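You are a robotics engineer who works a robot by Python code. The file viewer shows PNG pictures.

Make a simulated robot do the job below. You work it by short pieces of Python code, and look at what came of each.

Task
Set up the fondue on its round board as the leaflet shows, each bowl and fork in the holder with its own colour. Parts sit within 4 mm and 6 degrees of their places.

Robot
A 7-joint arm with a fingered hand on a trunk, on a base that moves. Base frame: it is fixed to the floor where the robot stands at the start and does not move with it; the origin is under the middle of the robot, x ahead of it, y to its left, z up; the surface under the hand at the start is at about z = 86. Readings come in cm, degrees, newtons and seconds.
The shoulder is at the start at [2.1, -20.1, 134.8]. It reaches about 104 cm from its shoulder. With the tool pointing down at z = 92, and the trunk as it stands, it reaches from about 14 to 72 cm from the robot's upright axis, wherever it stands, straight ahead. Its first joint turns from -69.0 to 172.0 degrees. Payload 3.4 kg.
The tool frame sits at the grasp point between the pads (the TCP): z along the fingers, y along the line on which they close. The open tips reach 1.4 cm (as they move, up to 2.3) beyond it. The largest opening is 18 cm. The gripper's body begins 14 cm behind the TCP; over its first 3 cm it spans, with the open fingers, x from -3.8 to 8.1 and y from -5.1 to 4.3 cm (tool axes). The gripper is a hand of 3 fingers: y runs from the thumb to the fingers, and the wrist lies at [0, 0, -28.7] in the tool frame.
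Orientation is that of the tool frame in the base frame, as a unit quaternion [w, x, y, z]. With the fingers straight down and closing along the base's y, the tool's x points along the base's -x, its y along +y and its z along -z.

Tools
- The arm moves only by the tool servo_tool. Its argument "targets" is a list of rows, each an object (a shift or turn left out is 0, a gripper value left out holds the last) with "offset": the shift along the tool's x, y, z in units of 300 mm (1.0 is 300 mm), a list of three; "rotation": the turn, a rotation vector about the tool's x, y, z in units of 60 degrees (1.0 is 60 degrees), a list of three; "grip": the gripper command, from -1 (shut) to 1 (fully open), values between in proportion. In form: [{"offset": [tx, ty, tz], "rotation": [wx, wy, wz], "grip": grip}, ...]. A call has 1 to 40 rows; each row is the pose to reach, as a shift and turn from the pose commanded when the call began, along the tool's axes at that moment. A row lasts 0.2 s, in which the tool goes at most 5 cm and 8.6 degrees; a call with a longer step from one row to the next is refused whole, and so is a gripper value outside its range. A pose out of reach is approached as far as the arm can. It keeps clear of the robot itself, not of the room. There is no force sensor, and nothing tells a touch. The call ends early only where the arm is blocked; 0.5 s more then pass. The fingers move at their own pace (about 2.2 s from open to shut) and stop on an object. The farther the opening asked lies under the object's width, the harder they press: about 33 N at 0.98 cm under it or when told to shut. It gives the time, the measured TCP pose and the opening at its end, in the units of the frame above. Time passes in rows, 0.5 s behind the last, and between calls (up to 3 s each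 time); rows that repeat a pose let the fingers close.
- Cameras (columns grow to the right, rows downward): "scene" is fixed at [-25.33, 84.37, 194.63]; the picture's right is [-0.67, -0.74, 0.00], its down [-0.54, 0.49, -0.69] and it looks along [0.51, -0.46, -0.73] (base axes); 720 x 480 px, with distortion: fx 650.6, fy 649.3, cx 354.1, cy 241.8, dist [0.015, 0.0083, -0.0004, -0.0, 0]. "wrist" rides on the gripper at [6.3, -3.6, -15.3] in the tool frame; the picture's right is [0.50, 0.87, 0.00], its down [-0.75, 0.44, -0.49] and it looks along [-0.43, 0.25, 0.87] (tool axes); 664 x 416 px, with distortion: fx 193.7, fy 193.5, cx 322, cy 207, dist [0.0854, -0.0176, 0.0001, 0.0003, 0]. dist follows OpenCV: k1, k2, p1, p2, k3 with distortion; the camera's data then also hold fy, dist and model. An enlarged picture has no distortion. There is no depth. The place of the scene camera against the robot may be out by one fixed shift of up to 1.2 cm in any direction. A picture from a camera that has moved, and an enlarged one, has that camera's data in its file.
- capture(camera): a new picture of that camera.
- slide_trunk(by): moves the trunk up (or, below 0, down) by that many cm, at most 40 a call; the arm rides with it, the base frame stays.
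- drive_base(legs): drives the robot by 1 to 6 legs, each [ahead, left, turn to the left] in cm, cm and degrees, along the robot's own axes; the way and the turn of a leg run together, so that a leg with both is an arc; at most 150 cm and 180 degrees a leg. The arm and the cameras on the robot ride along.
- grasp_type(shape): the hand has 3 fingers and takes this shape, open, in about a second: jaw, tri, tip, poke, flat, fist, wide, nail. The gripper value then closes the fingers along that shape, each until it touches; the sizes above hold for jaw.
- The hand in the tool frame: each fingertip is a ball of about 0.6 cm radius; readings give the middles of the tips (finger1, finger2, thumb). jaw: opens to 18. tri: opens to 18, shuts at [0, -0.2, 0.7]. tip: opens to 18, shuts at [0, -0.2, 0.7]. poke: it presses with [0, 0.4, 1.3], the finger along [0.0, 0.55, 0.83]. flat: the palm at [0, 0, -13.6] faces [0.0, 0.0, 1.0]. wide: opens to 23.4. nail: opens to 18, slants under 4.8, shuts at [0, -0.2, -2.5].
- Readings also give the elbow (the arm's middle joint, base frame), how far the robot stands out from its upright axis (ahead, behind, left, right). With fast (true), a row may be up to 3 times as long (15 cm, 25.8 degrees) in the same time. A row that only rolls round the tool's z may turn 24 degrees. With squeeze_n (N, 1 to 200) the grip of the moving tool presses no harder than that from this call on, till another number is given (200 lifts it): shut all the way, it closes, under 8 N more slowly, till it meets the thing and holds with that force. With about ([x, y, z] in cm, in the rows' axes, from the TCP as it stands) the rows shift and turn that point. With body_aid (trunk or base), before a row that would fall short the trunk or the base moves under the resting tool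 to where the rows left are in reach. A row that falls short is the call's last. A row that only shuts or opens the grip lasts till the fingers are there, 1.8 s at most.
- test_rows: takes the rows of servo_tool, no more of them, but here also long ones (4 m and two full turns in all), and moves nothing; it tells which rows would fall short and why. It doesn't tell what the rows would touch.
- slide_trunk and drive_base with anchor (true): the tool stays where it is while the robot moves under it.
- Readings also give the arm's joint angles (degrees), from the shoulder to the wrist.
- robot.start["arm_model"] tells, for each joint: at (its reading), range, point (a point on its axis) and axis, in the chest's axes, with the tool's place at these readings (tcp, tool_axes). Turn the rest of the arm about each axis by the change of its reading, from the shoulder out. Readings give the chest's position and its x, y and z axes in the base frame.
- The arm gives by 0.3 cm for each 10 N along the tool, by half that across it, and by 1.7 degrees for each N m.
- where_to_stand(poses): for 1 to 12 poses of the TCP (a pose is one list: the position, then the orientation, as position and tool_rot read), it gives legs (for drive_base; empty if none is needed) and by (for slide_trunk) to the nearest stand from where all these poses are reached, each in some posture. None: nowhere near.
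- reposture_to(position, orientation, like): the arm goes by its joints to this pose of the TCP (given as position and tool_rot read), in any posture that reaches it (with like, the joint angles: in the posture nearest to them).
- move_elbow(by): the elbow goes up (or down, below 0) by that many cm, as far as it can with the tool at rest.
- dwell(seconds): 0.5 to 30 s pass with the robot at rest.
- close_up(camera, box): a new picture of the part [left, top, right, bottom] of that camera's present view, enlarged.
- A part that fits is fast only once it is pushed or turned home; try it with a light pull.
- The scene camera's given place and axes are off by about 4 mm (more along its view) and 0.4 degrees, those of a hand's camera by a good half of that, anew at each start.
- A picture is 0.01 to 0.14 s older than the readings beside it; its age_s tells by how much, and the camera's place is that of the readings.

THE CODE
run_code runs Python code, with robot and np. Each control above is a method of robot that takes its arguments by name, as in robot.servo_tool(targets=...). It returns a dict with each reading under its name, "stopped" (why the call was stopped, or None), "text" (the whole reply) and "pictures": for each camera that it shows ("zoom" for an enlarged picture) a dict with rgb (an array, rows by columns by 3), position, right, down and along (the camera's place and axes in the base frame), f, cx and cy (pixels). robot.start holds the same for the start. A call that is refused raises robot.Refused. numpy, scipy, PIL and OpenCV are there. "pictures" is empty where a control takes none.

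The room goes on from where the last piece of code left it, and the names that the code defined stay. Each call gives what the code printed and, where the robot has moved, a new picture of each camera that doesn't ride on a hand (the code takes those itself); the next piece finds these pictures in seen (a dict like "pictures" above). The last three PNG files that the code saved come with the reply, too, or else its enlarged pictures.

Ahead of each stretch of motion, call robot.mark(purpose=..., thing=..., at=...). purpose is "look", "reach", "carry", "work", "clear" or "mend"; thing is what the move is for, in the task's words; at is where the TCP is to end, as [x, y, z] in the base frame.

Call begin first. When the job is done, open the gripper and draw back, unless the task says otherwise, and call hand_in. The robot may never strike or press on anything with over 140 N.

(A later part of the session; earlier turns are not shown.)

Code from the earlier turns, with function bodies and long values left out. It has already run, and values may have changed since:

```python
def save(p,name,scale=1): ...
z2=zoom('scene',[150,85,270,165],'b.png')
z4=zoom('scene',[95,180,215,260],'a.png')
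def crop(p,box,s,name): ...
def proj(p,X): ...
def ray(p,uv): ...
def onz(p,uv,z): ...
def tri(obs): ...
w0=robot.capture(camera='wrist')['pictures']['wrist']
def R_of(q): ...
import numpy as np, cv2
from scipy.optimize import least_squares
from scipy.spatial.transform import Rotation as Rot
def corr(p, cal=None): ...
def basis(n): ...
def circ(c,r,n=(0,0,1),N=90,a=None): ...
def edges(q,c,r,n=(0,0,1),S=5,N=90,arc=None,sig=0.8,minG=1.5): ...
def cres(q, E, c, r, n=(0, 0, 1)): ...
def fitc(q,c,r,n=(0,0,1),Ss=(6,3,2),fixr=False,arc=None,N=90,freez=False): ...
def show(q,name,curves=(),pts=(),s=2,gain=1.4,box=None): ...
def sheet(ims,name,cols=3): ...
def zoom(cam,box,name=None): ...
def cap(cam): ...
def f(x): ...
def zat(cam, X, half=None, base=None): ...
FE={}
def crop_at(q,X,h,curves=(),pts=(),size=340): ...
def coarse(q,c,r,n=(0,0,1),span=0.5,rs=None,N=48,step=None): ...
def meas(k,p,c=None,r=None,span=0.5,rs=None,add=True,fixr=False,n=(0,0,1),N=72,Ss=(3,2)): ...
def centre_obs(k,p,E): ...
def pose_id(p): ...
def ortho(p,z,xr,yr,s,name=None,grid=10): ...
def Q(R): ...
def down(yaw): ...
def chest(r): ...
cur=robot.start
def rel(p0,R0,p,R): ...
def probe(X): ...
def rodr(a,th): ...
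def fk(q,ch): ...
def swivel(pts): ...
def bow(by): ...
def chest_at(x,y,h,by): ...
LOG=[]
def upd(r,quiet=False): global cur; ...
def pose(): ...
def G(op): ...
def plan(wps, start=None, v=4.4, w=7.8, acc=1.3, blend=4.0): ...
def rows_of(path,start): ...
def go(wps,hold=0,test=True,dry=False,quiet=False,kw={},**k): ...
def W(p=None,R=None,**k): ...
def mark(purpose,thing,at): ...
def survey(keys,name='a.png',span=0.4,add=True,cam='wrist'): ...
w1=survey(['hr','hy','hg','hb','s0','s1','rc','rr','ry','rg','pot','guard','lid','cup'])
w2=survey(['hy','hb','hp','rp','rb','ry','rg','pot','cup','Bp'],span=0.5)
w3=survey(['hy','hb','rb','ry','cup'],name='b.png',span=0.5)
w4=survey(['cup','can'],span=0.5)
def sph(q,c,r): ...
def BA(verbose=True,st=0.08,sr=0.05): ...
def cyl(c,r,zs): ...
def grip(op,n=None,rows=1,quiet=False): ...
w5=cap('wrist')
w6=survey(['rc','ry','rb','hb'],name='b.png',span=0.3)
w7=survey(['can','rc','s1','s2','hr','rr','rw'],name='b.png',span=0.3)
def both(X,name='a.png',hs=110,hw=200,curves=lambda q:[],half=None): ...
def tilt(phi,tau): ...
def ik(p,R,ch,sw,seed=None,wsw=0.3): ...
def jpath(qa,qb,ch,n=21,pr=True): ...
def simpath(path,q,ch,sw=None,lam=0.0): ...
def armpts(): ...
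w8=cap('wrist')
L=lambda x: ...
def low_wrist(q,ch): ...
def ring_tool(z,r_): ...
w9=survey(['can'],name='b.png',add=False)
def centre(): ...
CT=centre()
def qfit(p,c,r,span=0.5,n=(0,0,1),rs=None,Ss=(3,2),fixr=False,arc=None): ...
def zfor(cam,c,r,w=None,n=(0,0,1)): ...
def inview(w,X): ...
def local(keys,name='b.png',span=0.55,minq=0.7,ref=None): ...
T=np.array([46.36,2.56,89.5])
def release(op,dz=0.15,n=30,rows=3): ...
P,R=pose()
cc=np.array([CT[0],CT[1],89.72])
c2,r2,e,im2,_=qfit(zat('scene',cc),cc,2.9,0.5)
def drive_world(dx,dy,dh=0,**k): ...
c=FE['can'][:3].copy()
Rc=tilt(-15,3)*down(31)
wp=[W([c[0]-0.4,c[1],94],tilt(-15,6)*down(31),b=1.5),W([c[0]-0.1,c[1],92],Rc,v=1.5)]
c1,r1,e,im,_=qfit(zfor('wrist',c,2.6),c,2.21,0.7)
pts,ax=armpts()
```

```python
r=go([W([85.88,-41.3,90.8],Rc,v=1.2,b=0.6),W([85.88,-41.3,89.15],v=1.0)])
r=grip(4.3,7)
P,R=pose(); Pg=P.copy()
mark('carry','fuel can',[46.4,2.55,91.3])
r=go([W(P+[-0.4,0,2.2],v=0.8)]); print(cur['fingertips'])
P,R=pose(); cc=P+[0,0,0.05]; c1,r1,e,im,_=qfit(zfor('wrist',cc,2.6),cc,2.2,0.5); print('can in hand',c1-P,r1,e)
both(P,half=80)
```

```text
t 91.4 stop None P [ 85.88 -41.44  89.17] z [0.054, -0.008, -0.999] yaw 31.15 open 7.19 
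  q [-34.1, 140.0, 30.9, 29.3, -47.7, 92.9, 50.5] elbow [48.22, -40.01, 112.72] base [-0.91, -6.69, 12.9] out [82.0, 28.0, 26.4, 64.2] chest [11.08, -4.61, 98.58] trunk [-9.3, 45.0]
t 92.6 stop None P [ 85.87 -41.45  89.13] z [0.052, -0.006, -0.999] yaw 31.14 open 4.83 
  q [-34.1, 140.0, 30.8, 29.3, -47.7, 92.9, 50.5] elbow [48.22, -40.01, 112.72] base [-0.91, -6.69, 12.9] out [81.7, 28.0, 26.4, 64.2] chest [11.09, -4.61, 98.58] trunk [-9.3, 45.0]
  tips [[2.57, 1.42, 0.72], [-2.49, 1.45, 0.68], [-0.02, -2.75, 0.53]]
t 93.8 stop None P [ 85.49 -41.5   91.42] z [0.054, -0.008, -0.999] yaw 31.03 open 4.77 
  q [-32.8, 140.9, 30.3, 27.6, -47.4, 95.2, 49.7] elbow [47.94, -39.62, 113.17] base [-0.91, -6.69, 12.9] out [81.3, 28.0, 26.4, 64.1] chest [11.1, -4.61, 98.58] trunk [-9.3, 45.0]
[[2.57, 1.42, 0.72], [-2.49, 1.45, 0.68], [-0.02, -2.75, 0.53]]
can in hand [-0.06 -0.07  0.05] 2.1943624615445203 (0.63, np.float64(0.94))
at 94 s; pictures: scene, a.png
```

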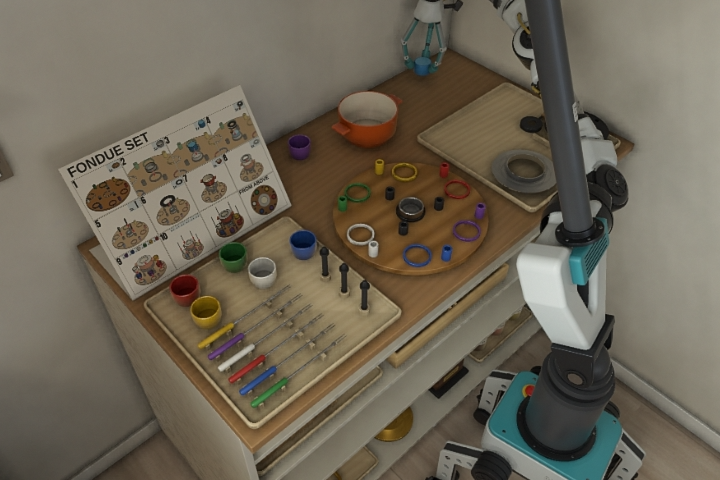

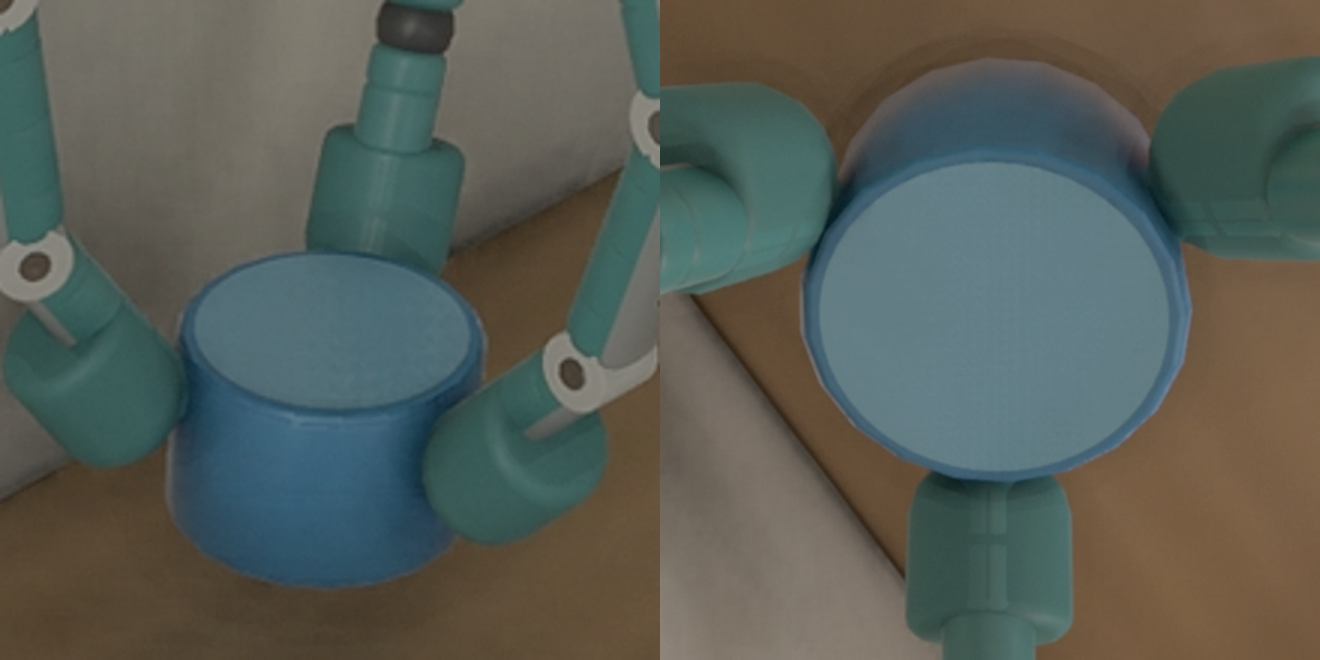

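```python
def fit3(ps,c,r,n=(0,0,1),Ss=(5,3,2),fixr=False,extra=None):
    # circle with free normal from several pictures (with a per-camera shift for the scene)
    qs=[corr(p) for p in ps]; c=np.array(c,float); n=np.array(n,float); sh=np.zeros(3)
    cs=[coarse(q,c,r,n,0.5)[0] for q in qs]; c=cs[0]; D=[a-c for a in cs]
    for S in Ss:
        Es=[edges(q,c+d,r,n,S,90) for q,d in zip(qs,D)]; u,v,n0=basis(n)
        def un(x): return x[:3],x[3],n0+x[4]*u+x[5]*v,[np.zeros(3)]+[x[6+3*i:9+3*i] for i in range(len(qs)-1)]
        def f(x):
            c_,r_,n_,D_=un(x); return np.r_[np.concatenate([cres(q,E,c_+d,r_,n_) for q,E,d in zip(qs,Es,D_)]),x[6:]/0.15,(r_-r)/(0.002 if fixr else 0.2)]
        o=least_squares(f,np.r_[c,r,0,0,np.ravel(D[1:])],loss='cauchy',f_scale=0.5); c,r_,n,D=un(o.x); n=n/np.linalg.norm(n)
        if not fixr: r=r_
    print('fit3',c,round(r,3),'tilt deg',np.degrees(n[:2]),'scene shift',D[1:],'rms',[round(float(np.median(np.abs(cres(q,E,c+d,r,n)))),2) for q,E,d in zip(qs,Es,D)])
    return c,r,n
c_,r_,n_=fit3([zfor('wrist',cc,2.6),zat('scene',cc)],cc,2.2,fixr=True); print(c_-P)
r=upd(robot.dwell(seconds=1)); print(cur['fingertips'])
P,R=pose(); c_,r_,n_=fit3([zfor('wrist',cc,2.6),zat('scene',cc)],cc,2.2,fixr=True); print(c_-P)
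```

```text
fit3 [ 85.43 -41.57  91.48] 2.2 tilt deg [-0.52  1.29] scene shift [array([ 0.07,  0.1 , -0.01])] rms [0.08, 0.07]
[-0.06 -0.07  0.06]
t 94.8 stop None P [ 85.48 -41.48  91.47] z [0.052, -0.008, -0.999] yaw 31.14 open 4.78 
  q [-32.8, 141.0, 30.3, 27.5, -47.3, 95.3, 49.8] elbow [47.94, -39.62, 113.17] base [-0.91, -6.69, 12.9] out [81.3, 28.0, 26.4, 64.1] chest [11.1, -4.61, 98.58] trunk [-9.3, 45.0]
[[2.57, 1.42, 0.72], [-2.53, 1.53, 0.59], [-0.02, -2.75, 0.53]]
fit3 [ 85.39 -41.56  91.54] 2.2 tilt deg [-0.72 -0.  ] scene shift [array([ 0.09,  0.06, -0.01])] rms [0.08, 0.06]
[-0.09 -0.08  0.07]
at 95 s; pictures: scene, 495_zoom.png, 498_zoom.png, 500_zoom.png
```

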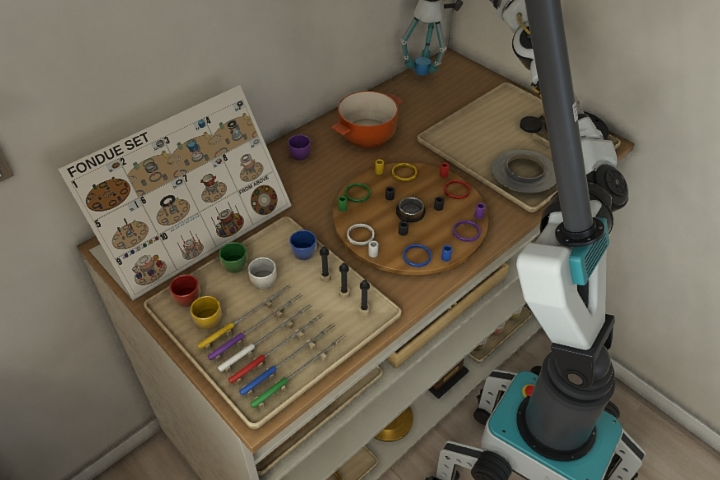

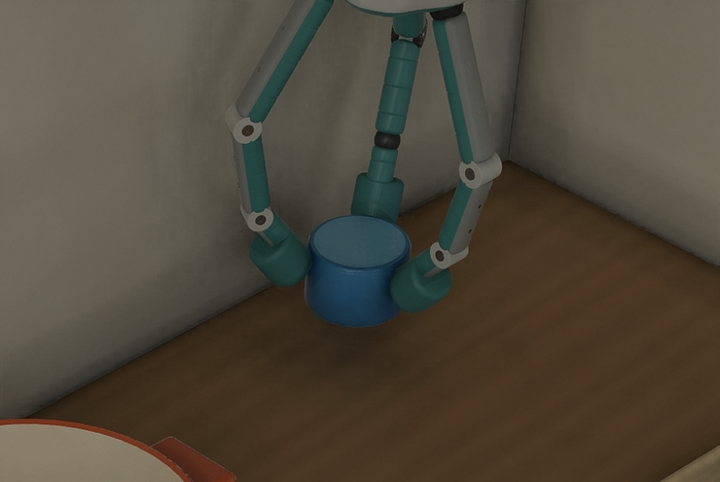

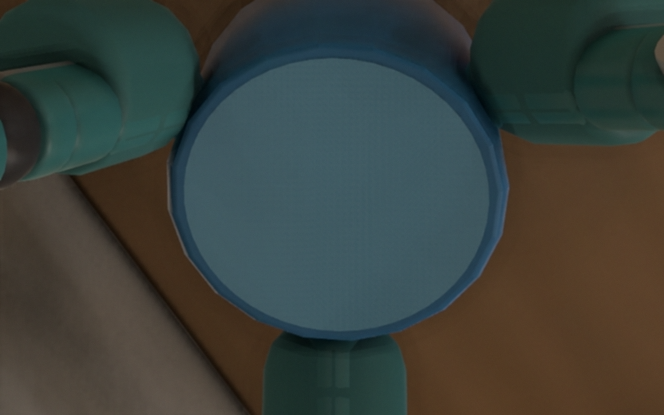

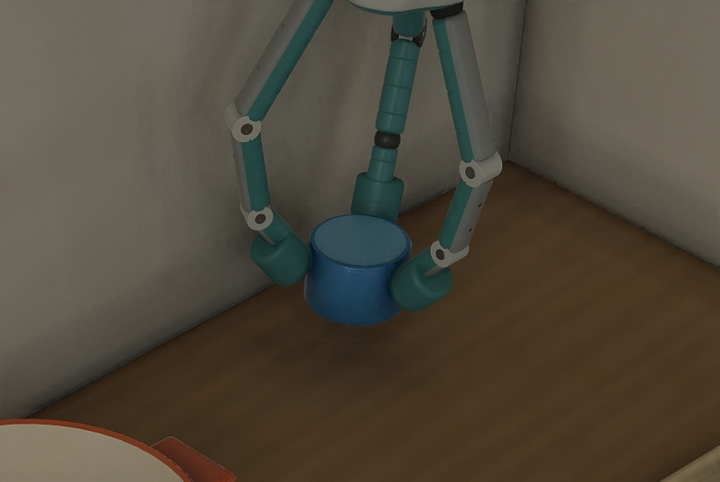

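```python
def inhand(z,r_,fixr=True,scene=True):
    P,R=pose(); cc=P+[0,0,z]; c_,rr,n_=fit3([zfor('wrist',cc,r_*1.15)]+([zat('scene',cc)] if scene else []),cc,r_,fixr=fixr); print('   in hand',c_-P,cur['fingertips'],cur['opening']); return c_-P,n_
r=go([W([83.5,-41,95],Rc,v=2,b=2),W([73,-39,95])],v=3)
d,n_=inhand(0.07,2.2,scene=False)
assert d[2]>-0.15
r=drive_world(0,14)
d,n_=inhand(0.07,2.2,scene=False)
assert d[2]>-0.15
r=go([W([60,-18,95.2],Rc,b=8),W([46.4,2.55,95.2],b=1.5),W([46.4,2.55,93.9],v=1)],v=3.5)
d,n_=inhand(0.07,2.2)
off=local(['s0','s1','s2','hg','rg','rw'])
both(pose()[0]+[0,0,-2],half=80)
```

```text
t 96.9 stop None P [ 72.82 -38.97  94.8 ] z [0.051, -0.019, -0.999] yaw 31.03 open 4.77 
  q [-5.8, 127.4, 28.1, 68.5, -59.7, 93.9, 70.7] elbow [37.07, -48.81, 118.32] base [-0.92, -6.69, 12.9] out [69.6, 28.1, 26.4, 60.3] chest [10.76, -4.6, 98.67] trunk [-9.3, 45.0]
fit3 [ 72.78 -38.86  94.82] 2.2 tilt deg [-0.75  0.51] scene shift [] rms [0.06]
   in hand [-0.04  0.11  0.02] [[2.59, 1.53, 0.74], [-2.53, 1.53, 0.59], [-0.02, -2.75, 0.53]] 4.77
t 98.8 stop None P [ 72.85 -24.86  94.9 ] z [0.051, -0.019, -0.999] yaw 31.14 open 4.77 
  q [-5.7, 127.4, 28.1, 68.5, -59.7, 94.0, 70.7] elbow [36.77, -35.11, 118.34] base [-0.14, 7.41, 13.0] out [69.6, 27.2, 24.9, 60.2] chest [10.72, 9.31, 98.59] trunk [-9.3, 44.9]
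fit3 [ 72.62 -24.96  94.82] 2.2 tilt deg [-0.63  0.62] scene shift [] rms [0.07]
   in hand [-0.23 -0.1  -0.08] [[2.59, 1.53, 0.74], [-2.53, 1.53, 0.59], [-0.02, -2.75, 0.53]] 4.77
t 103.2 stop None P [46.48  2.43 93.82] z [0.047, -0.012, -0.999] yaw 31.14 open 4.69 
  q [5.2, 137.6, 42.9, 118.7, -45.9, 81.3, 123.4] elbow [32.82, -30.64, 126.01] base [-0.13, 7.36, 13.0] out [53.8, 27.2, 24.9, 53.3] chest [10.71, 9.29, 98.63] trunk [-9.3, 44.9]
fit3 [46.26  2.45 93.86] 2.2 tilt deg [-0.74  0.3 ] scene shift [array([0.08, 0.01, 0.02])] rms [0.08, 0.1]
   in hand [-0.22  0.02  0.04] [[2.58, 1.5, 0.72], [-2.53, 1.51, 0.74], [0.0, -2.83, 0.71]] 4.69
   s0 [-0.07 -0.07  0.  ] 0.618 0.13 1.0 True
   s1 [-0.07 -0.07  0.  ] 0.621 0.19 1.0 True
   s2 [-0.07 -0.06  0.  ] 0.66 0.33 0.79 True
   hg [-0.05 -0.07  0.  ] 0.631 0.27 1.0 True
   rg [-0.06 -0.07  0.  ] 2.634 0.29 1.0 True
   rw [-0.04 -0.11  0.  ] 2.629 0.19 0.99 True
local offset [-0.06 -0.07 -0.01] rms 0.01 ['s0', 's1', 's2', 'hg', 'rg', 'rw']
at 103 s; pictures: scene, b.png, a.png
```

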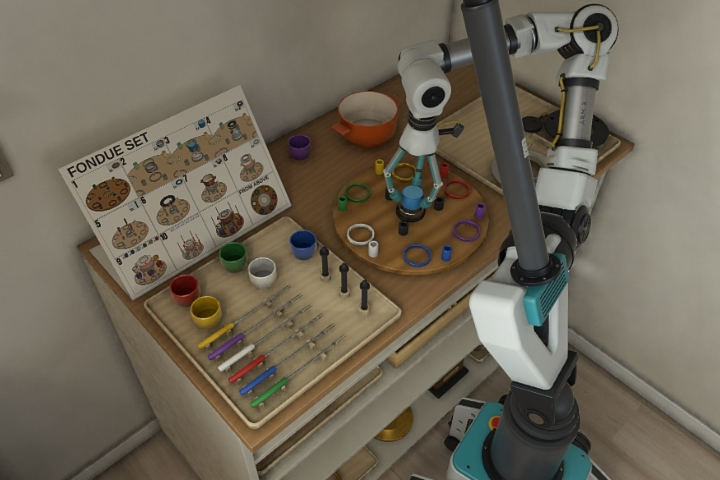

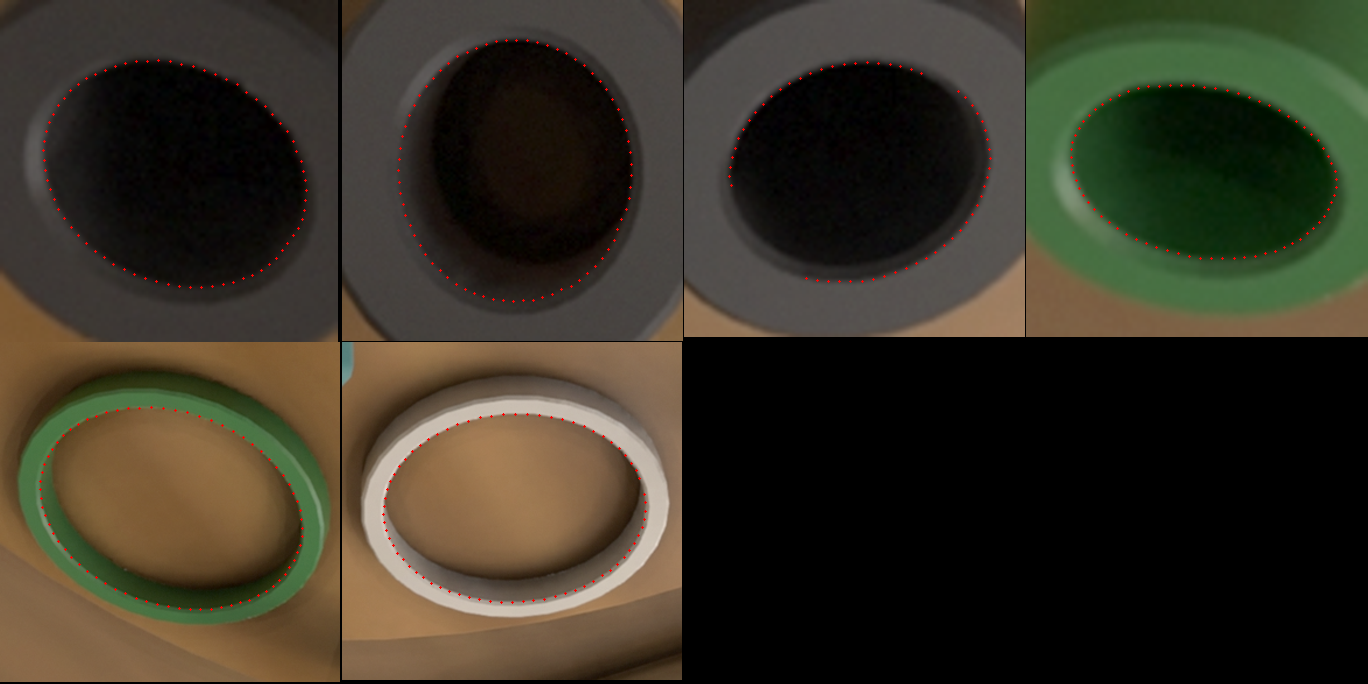

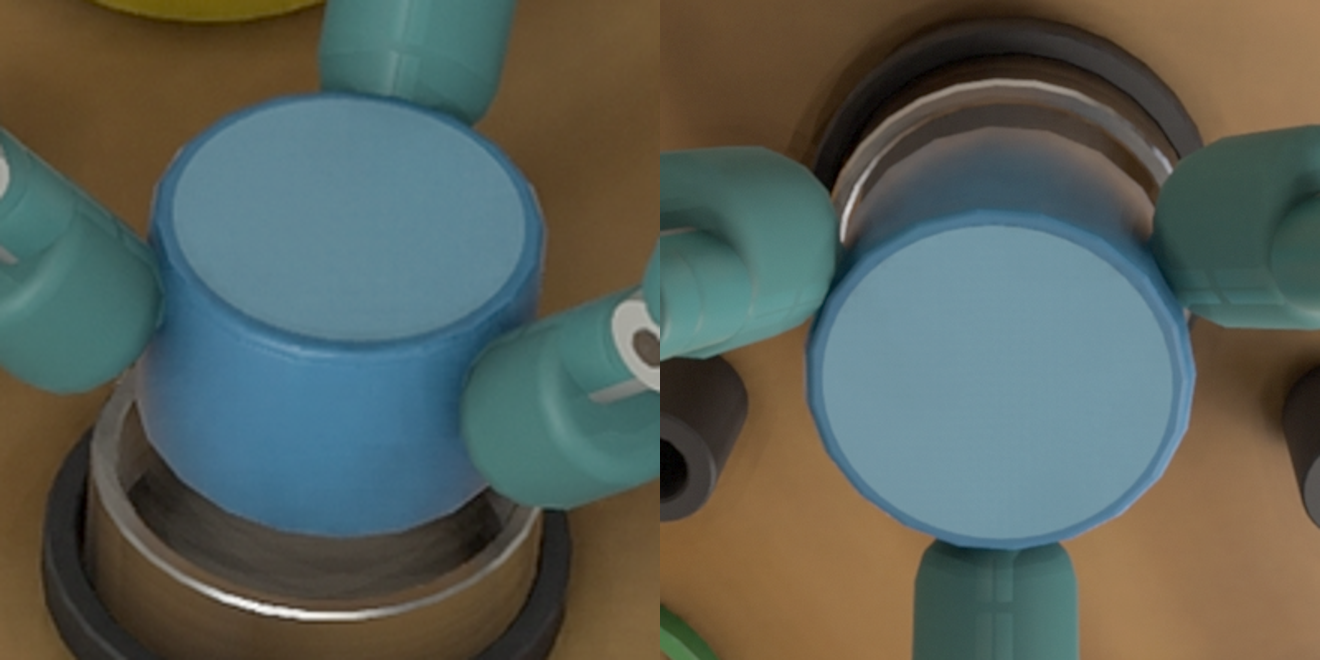

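```python
A0=np.stack([w0['right'],w0['down'],w0['along']],1); U_,_,V_=np.linalg.svd(A0); A0=U_@V_
Ms=[];ts=[]
for L_,w_ in((robot.start,w0),(LOG[1],w2),(LOG[2],w3)):
    A=np.stack([w_['right'],w_['down'],w_['along']],1); U_,_,V_=np.linalg.svd(A); R_=R_of(L_['tool_rot'])
    Ms.append(R_.inv()*Rot.from_matrix(U_@V_)); ts.append(R_.inv().apply(w_['position']-np.array(L_['position'])))
print(np.array(ts),[np.degrees((Ms[0].inv()*m).as_rotvec()) for m in Ms])
MC=Ms[0]; TC=ts[0]
def settle(pr=True):
    w=cap('wrist'); A=np.stack([w['right'],w['down'],w['along']],1); U_,_,V_=np.linalg.svd(A); R=Rot.from_matrix(U_@V_)*MC.inv(); P=w['position']-R.apply(TC)
    P0_,R0_=pose()
    if pr: print('   settled',P,'d',P-P0_,np.degrees((R*R0_.inv()).as_rotvec()))
    return P,R
settle(); settle()
r=robot.capture(camera='wrist'); print(r['text'])
```

```text
[[  6.24  -3.56 -15.46]
 [  6.4   -3.76 -15.46]
 [  6.41  -3.77 -15.46]] [array([0., 0., 0.]), array([-0.22,  0.06,  0.25]), array([-0.23,  0.07,  0.26])]
   settled [46.35  2.27 93.77] d [-0.13 -0.16 -0.05] [ 0.2  -0.1  -0.25]
   settled [46.35  2.27 93.77] d [-0.13 -0.16 -0.05] [ 0.2  -0.1  -0.25]
taken
at 103 s; pictures: none, as the robot has not moved
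```

```python
def camR(w):
    A=np.stack([w['right'],w['down'],w['along']],1); U_,_,V_=np.linalg.svd(A); return Rot.from_matrix(U_@V_)
PAIRS=[]
for w_ in (w0,w1,w2,w4,w5,w6,w7,w8,w9,cap('wrist')):
    L_=min([robot.start]+LOG,key=lambda L:np.linalg.norm(np.array(L['position'])+R_of(L['tool_rot']).apply(TC)-w_['position']))
    R_=R_of(L_['tool_rot']); PAIRS.append((R_.inv()*camR(w_),R_.inv().apply(w_['position']-np.array(L_['position']))))
MC=Rot.concatenate([a for a,b in PAIRS]).mean(); TS=np.array([b for a,b in PAIRS]); print(TS.mean(0),TS.std(0),MC.as_matrix().T.round(4).tolist(),np.degrees([(MC.inv()*a).as_rotvec() for a,b in PAIRS]).std(0))
TC=TS.mean(0)
_P=[None,None]
def upd(r,quiet=False):
    global cur
    cur=r; LOG.append({k:v for k,v in r.items() if k not in('pictures',)})
    w=cap('wrist'); R=camR(w)*MC.inv(); _P[0]=w['position']-R.apply(TC); _P[1]=R
    R_=R_of(r['tool_rot']); PAIRS.append((R_.inv()*camR(w),R_.inv().apply(w['position']-np.array(r['position']))))
    if not quiet:
        P,R=pose(); z=R.apply([0,0,1]); x=R.apply([1,0,0])
        print('t',r['time_s'],'stop',r['stopped'],'P',P,'(read',r['position'],') z',z.round(3).tolist(),'yaw',round(np.degrees(np.arctan2(-x[1],-x[0])),2),'open',r['opening'],'\n  q',r['joint angles'],'elbow',r['elbow'],'base',r['robot x, y, heading'],'trunk',r['trunk travel left (down, up)'][0])
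    return r
def pose(): return _P[0].copy(),_P[1]
upd(cur)
P,R=pose()
r=go([W(P+[0.04,0.05,-0.6],v=0.6,b=0.2),W(P+[0.04,0.05,-2.4],v=0.6)]); 
d,n_=inhand(0.05,2.2)
both(pose()[0]+[0,0,-1],half=80)
```

```text
[  6.39  -3.68 -15.42] [0.07 0.09 0.09] [[0.5001, 0.866, -0.0001], [-0.754, 0.4354, -0.4918], [-0.4259, 0.246, 0.8707]] [0.09 0.08 0.08]
t 103.2 stop None P [46.4  2.4 93.8] (read [46.48, 2.43, 93.82] ) z [0.049, -0.012, -0.999] yaw 31.03 open 4.69 
  q [5.2, 137.6, 42.9, 118.7, -45.9, 81.3, 123.4] elbow [32.82, -30.64, 126.01] base [-0.13, 7.36, 13.0] trunk -9.3
t 104.6 stop None P [46.51  2.56 91.43] (read [46.53, 2.57, 91.56] ) z [0.05, -0.012, -0.999] yaw 31.1 open 4.69 
  q [4.0, 137.7, 41.6, 121.0, -47.6, 78.1, 124.5] elbow [33.6, -30.56, 125.78] base [-0.13, 7.36, 13.0] trunk -9.3
fit3 [46.38  2.6  91.49] 2.2 tilt deg [-0.79  0.31] scene shift [array([ 0.03, -0.  ,  0.02])] rms [0.06, 0.11]
   in hand [-0.14  0.04  0.06] [[2.58, 1.5, 0.72], [-2.53, 1.51, 0.74], [0.0, -2.83, 0.71]] 4.69
at 105 s; pictures: scene, a.png
```

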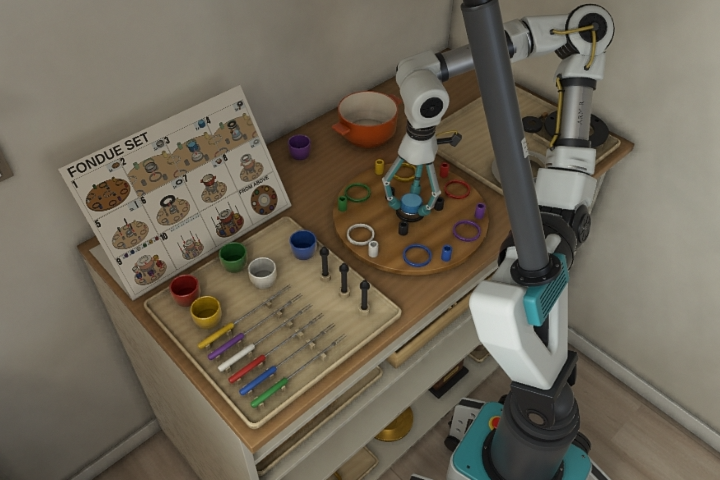

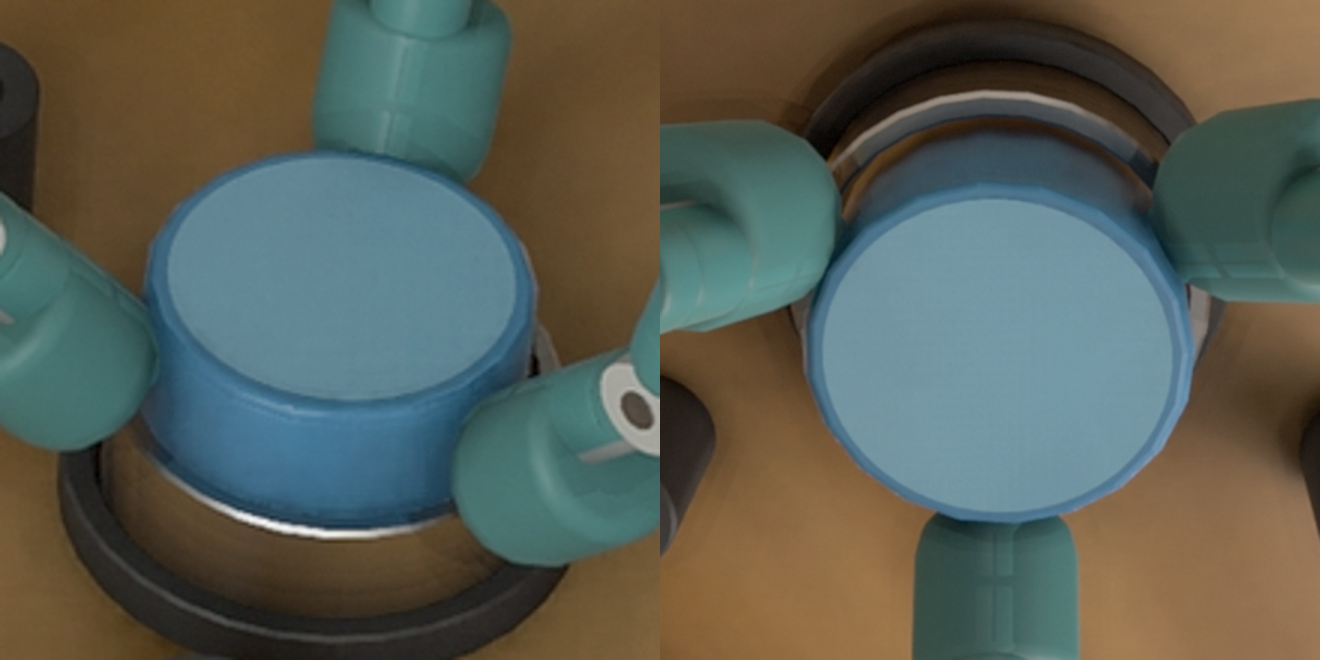

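```python
P,R=pose()
r=go([W(P+[0,-0.04,-0.2],v=0.4)],quiet=True)
mark('clear','fuel can',[46.4,2.5,96])
r=release(7.4)
P,R=pose()
mark('reach','burner lid',[48.9,-45.7,88.3])
r=go([W([P[0],P[1],96.5],down(31),v=2.5,b=3),W([49,-38,97],down(20),g=8.2)])
cc=np.array([CT[0],CT[1],91.12]); c2,r2,e,im2,_=qfit(zat('scene',cc),cc,2.2,0.5); print('can seated',c2,r2,e)
save(cap('wrist'),'b.png',2)
crop(z2,(400,170,640,390),5,'a.png')
crop(z4,(90,220,340,430),5,'c.png')
```

```text
t 107.1 stop None P [46.43  2.46 91.32] (read [46.44, 2.48, 91.4] ) z [0.05, -0.013, -0.999] yaw 31.11 open 7.36 
  q [4.0, 137.7, 41.4, 121.2, -47.7, 77.9, 124.6] elbow [33.38, -30.37, 125.77] base [-0.13, 7.36, 13.0] trunk -9.3
t 110.5 stop None P [ 49.11 -37.91  96.98] (read [48.98, -37.98, 97.02] ) z [-0.001, 0.005, -1.0] yaw 20.06 open 8.1 
  q [58.4, 124.2, -23.9, 94.2, -61.0, 103.5, 73.5] elbow [14.83, -43.49, 116.38] base [-0.13, 7.36, 13.0] trunk -9.3
can seated [46.42  2.5  91.12] 2.204516812335374 (0.21, np.float64(0.97))
at 111 s; pictures: scene, b.png, a.png, c.png
```

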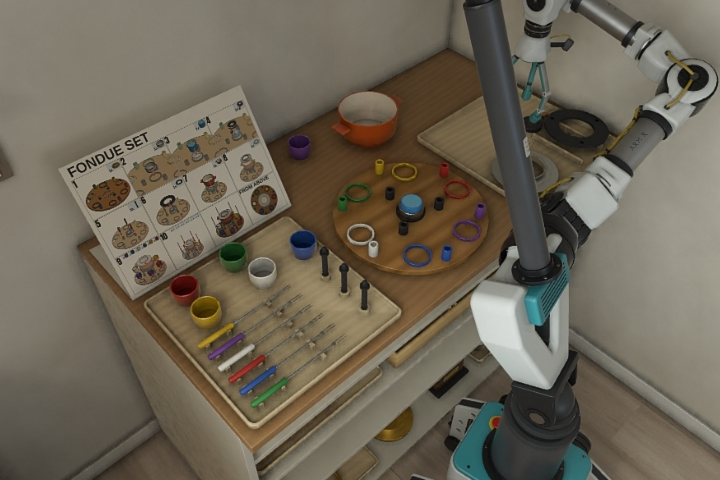

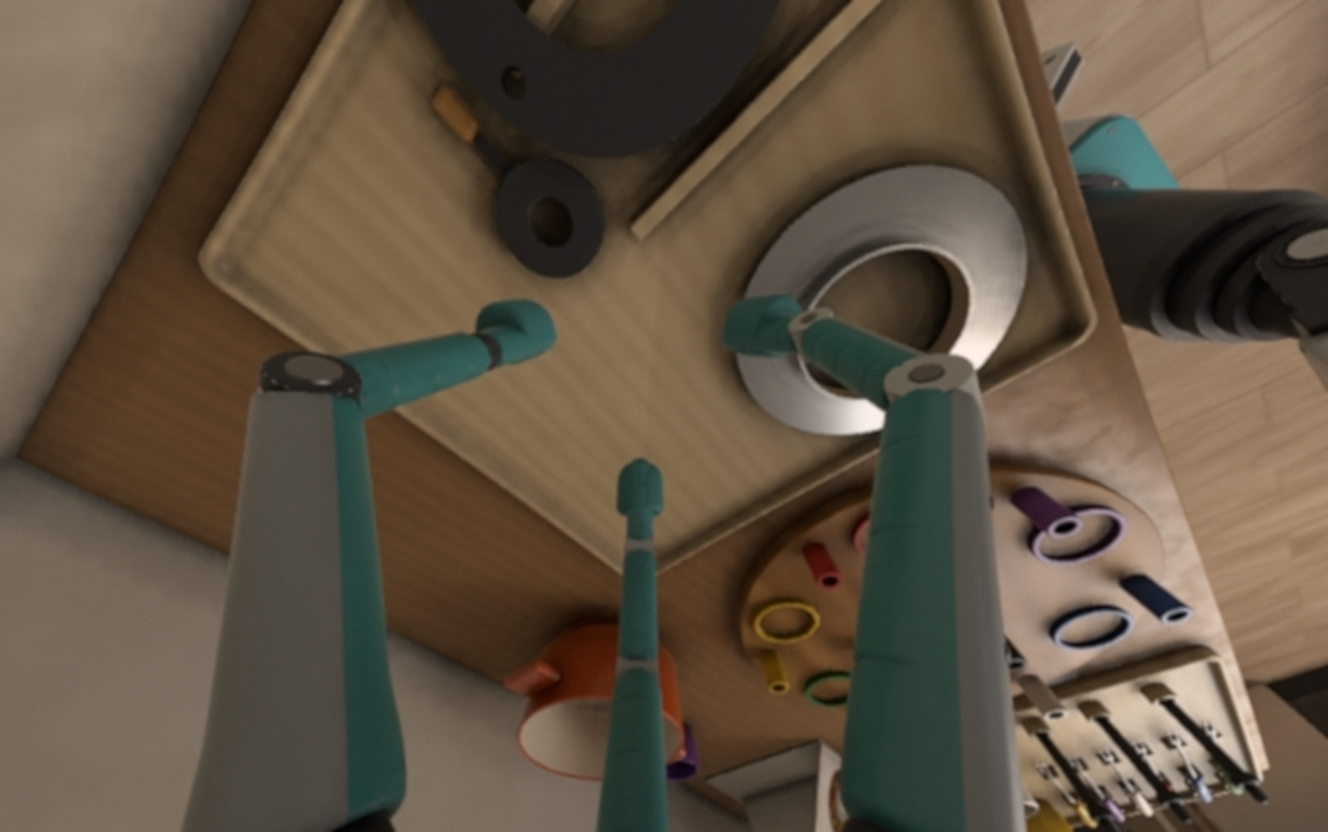

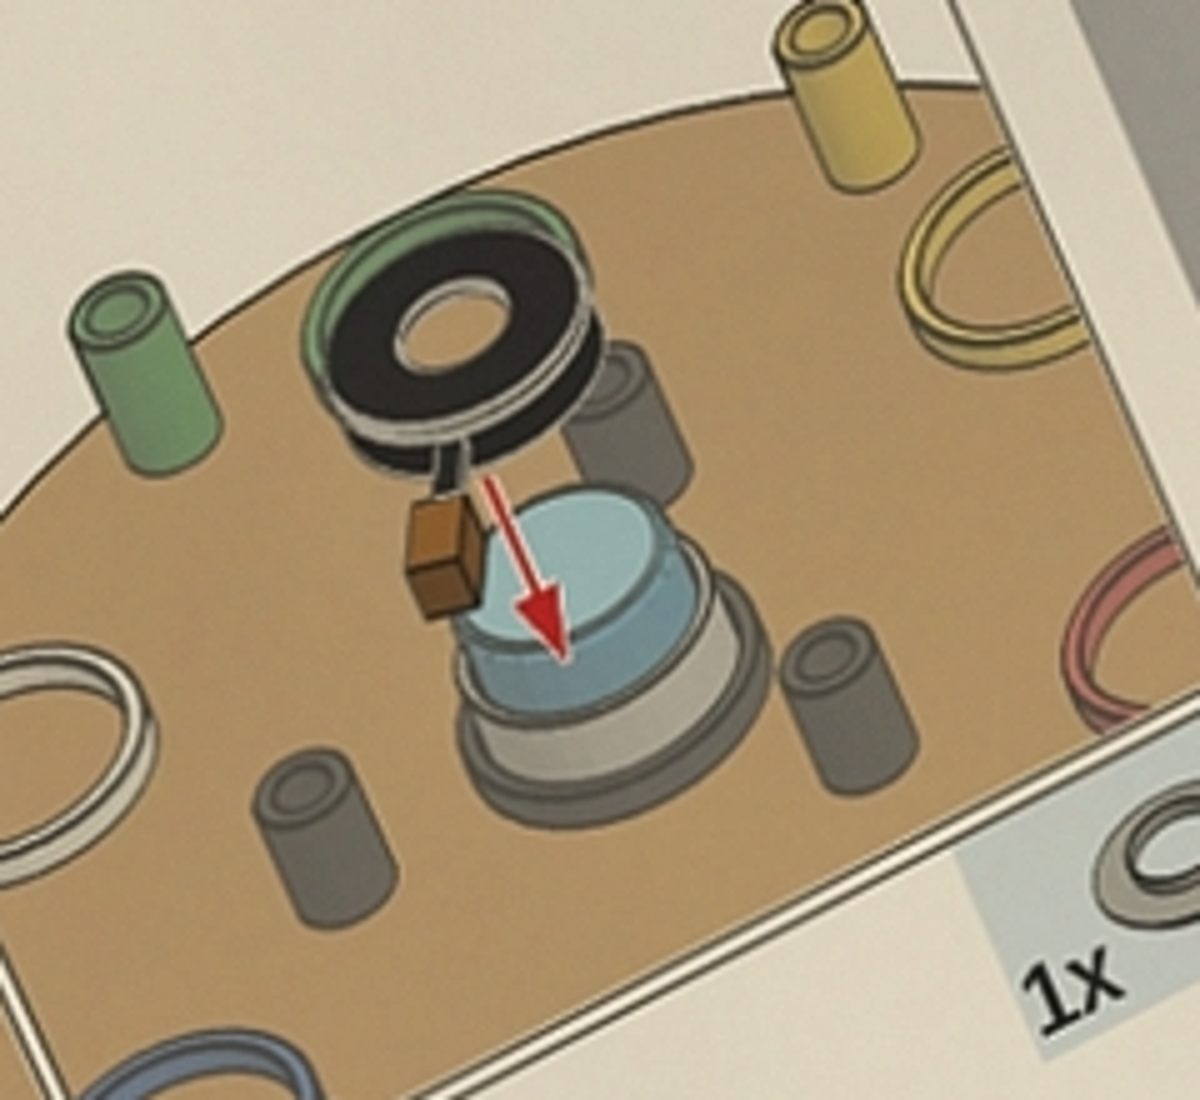

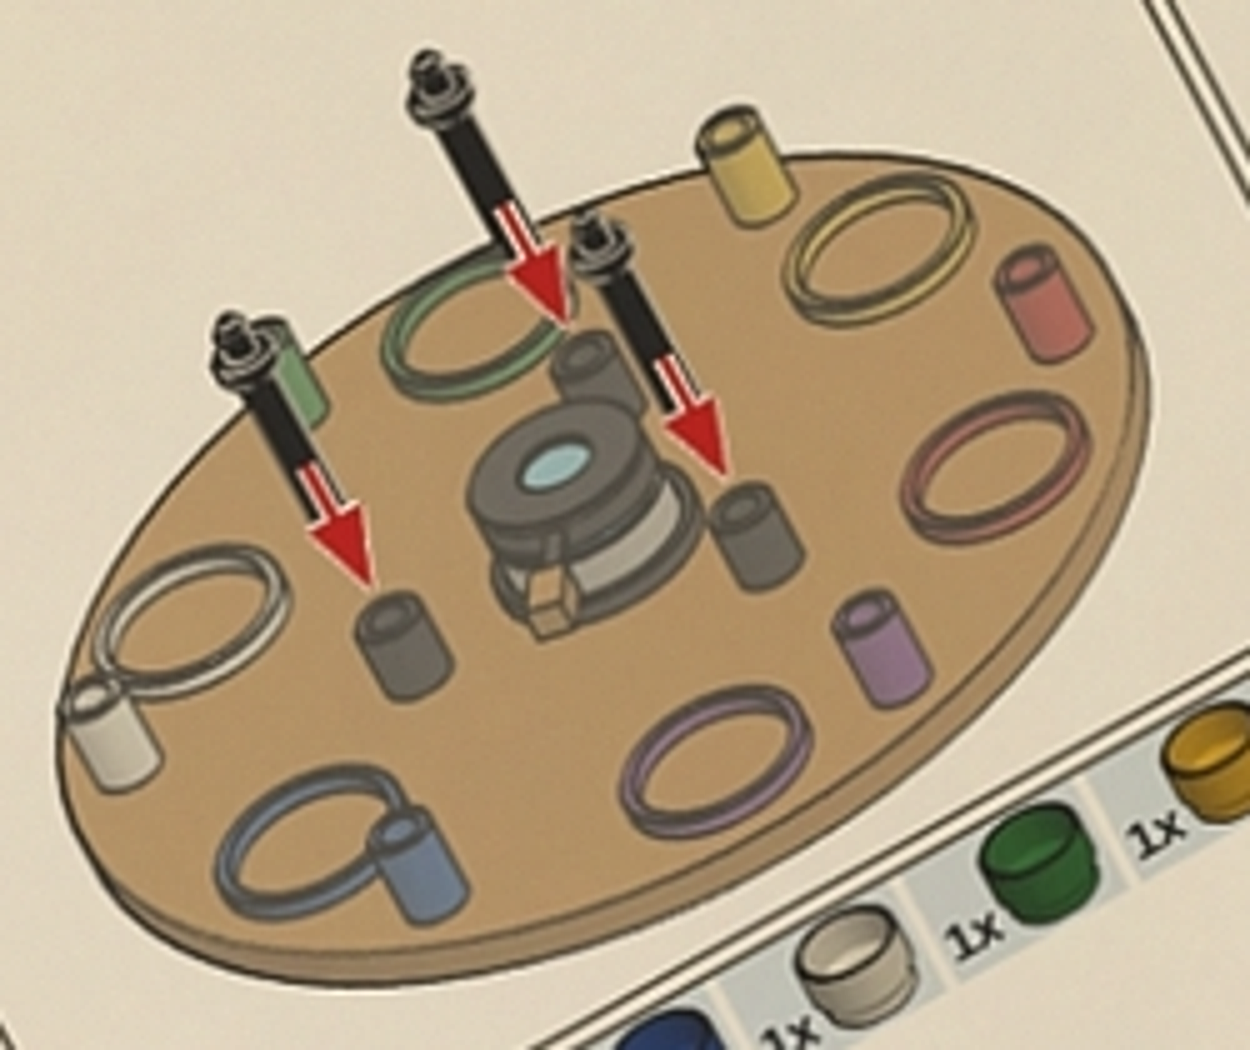

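```python
wl=cap('wrist'); c=np.array([48.93,-45.67,87.86])
pl=zat('wrist',c+[0,-2,0],half=75); ps=zat('scene',c)
c1,r1,e,im,_=qfit(pl,c,1.18,0.4); print(c1,r1,e); c3,r3,e,im3,_=qfit(pl,c1,2.8,0.2,rs=[2.7,2.75,2.8,2.85]); print(c3,r3,e)
show(corr(pl),'a.png',s=2,gain=2); show(corr(ps),'b.png',s=2,gain=2)
ortho(pl,87.86,(42,56),(-56,-39),60,'c.png',grid=2)
```

```text
[ 49.   -45.61  87.86] 1.1814288037037743 (0.43, np.float64(0.85))
[ 49.06 -45.62  87.86] 2.853748975120348 (0.46, np.float64(0.88))
at 111 s; pictures: a.png, b.png, c.png
```

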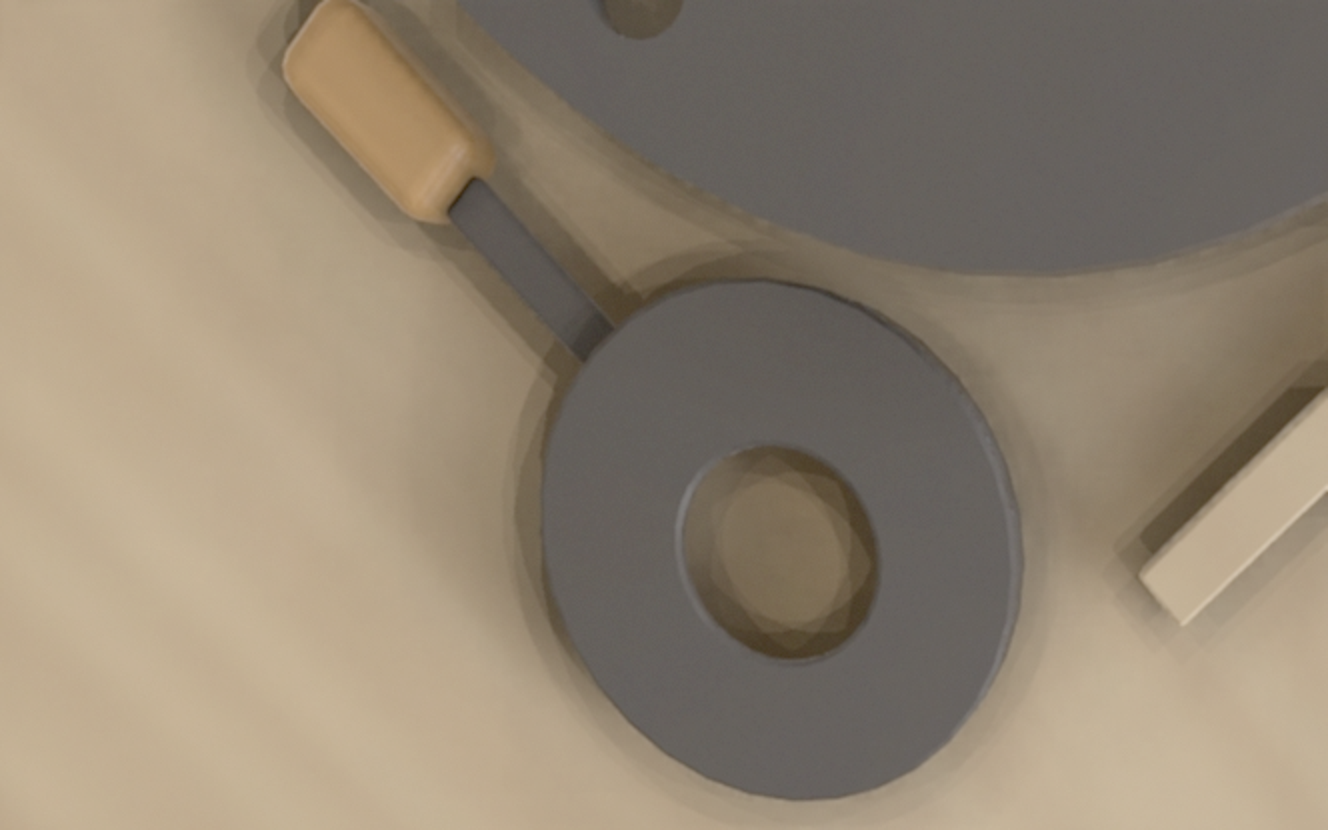

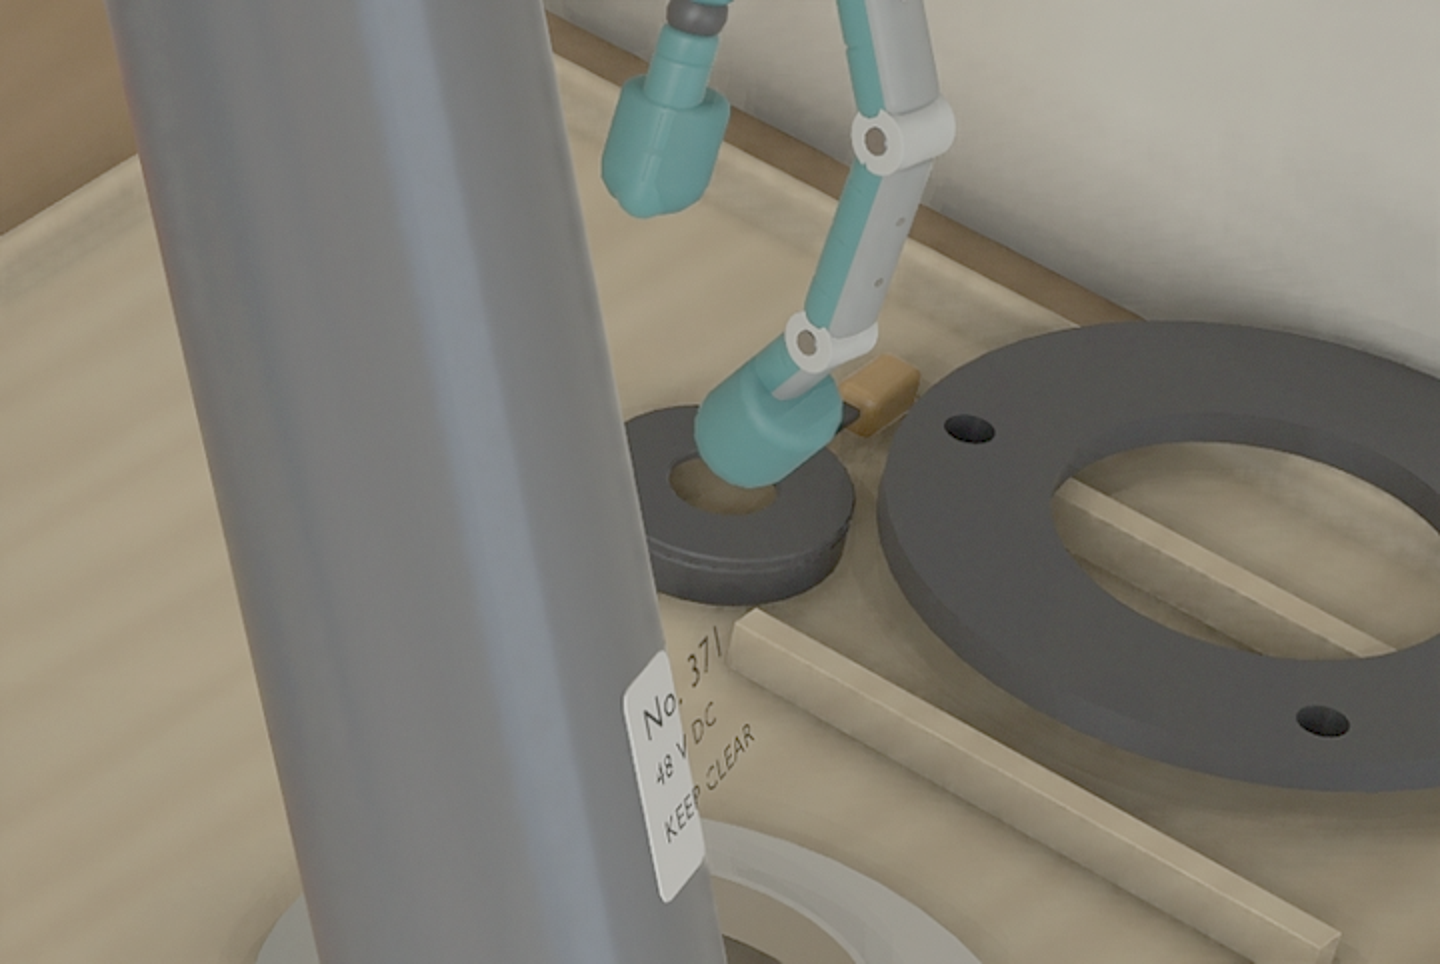

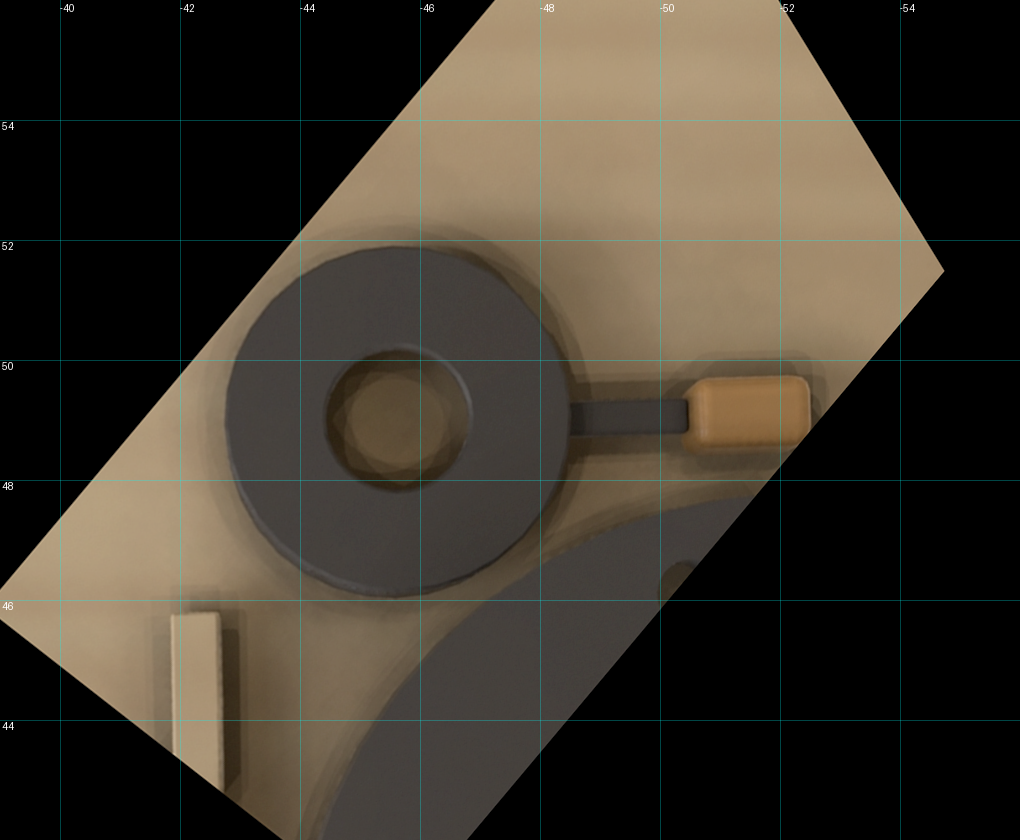

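```python
LID=np.array([49.0,-45.62,87.86]); psi=88; az=np.radians(psi+150)
T=LID[:2]-4.55*np.array([np.cos(az),np.sin(az)])
mark('mend','burner lid',[T[0],T[1],89.4])
r=go([W([T[0],T[1],93],down(psi),g=8.0,b=2),W([T[0],T[1],90.3],v=1.5)]); print(cur['fingertips'])
r=go([W([T[0],T[1],89.4],down(psi),v=0.5)]); print(cur['fingertips'])
both(LID+[0,0,0.5],half=70)
```

```text
t 113.9 stop None P [ 51.18 -41.88  90.32] (read [51.15, -41.86, 90.28] ) z [0.003, -0.003, -1.0] yaw 87.61 open 7.98 
  q [61.9, 119.7, -33.4, 93.1, -67.3, 98.0, 2.5] elbow [15.41, -45.07, 113.43] base [-0.13, 7.36, 13.0] trunk -9.3
[[4.01, 2.33, 0.71], [-3.98, 2.42, 0.75], [0.03, -4.56, 0.74]]
t 114.8 stop None P [ 51.43 -41.68  89.42] (read [51.6, -41.79, 89.49] ) z [0.001, -0.001, -1.0] yaw 88.11 open 7.98 
  q [61.7, 119.1, -33.9, 93.4, -67.7, 97.2, 2.5] elbow [15.86, -44.93, 112.97] base [-0.13, 7.36, 13.0] trunk -9.3
[[4.01, 2.33, 0.71], [-3.98, 2.42, 0.75], [0.03, -4.56, 0.74]]
at 115 s; pictures: scene, a.png
```

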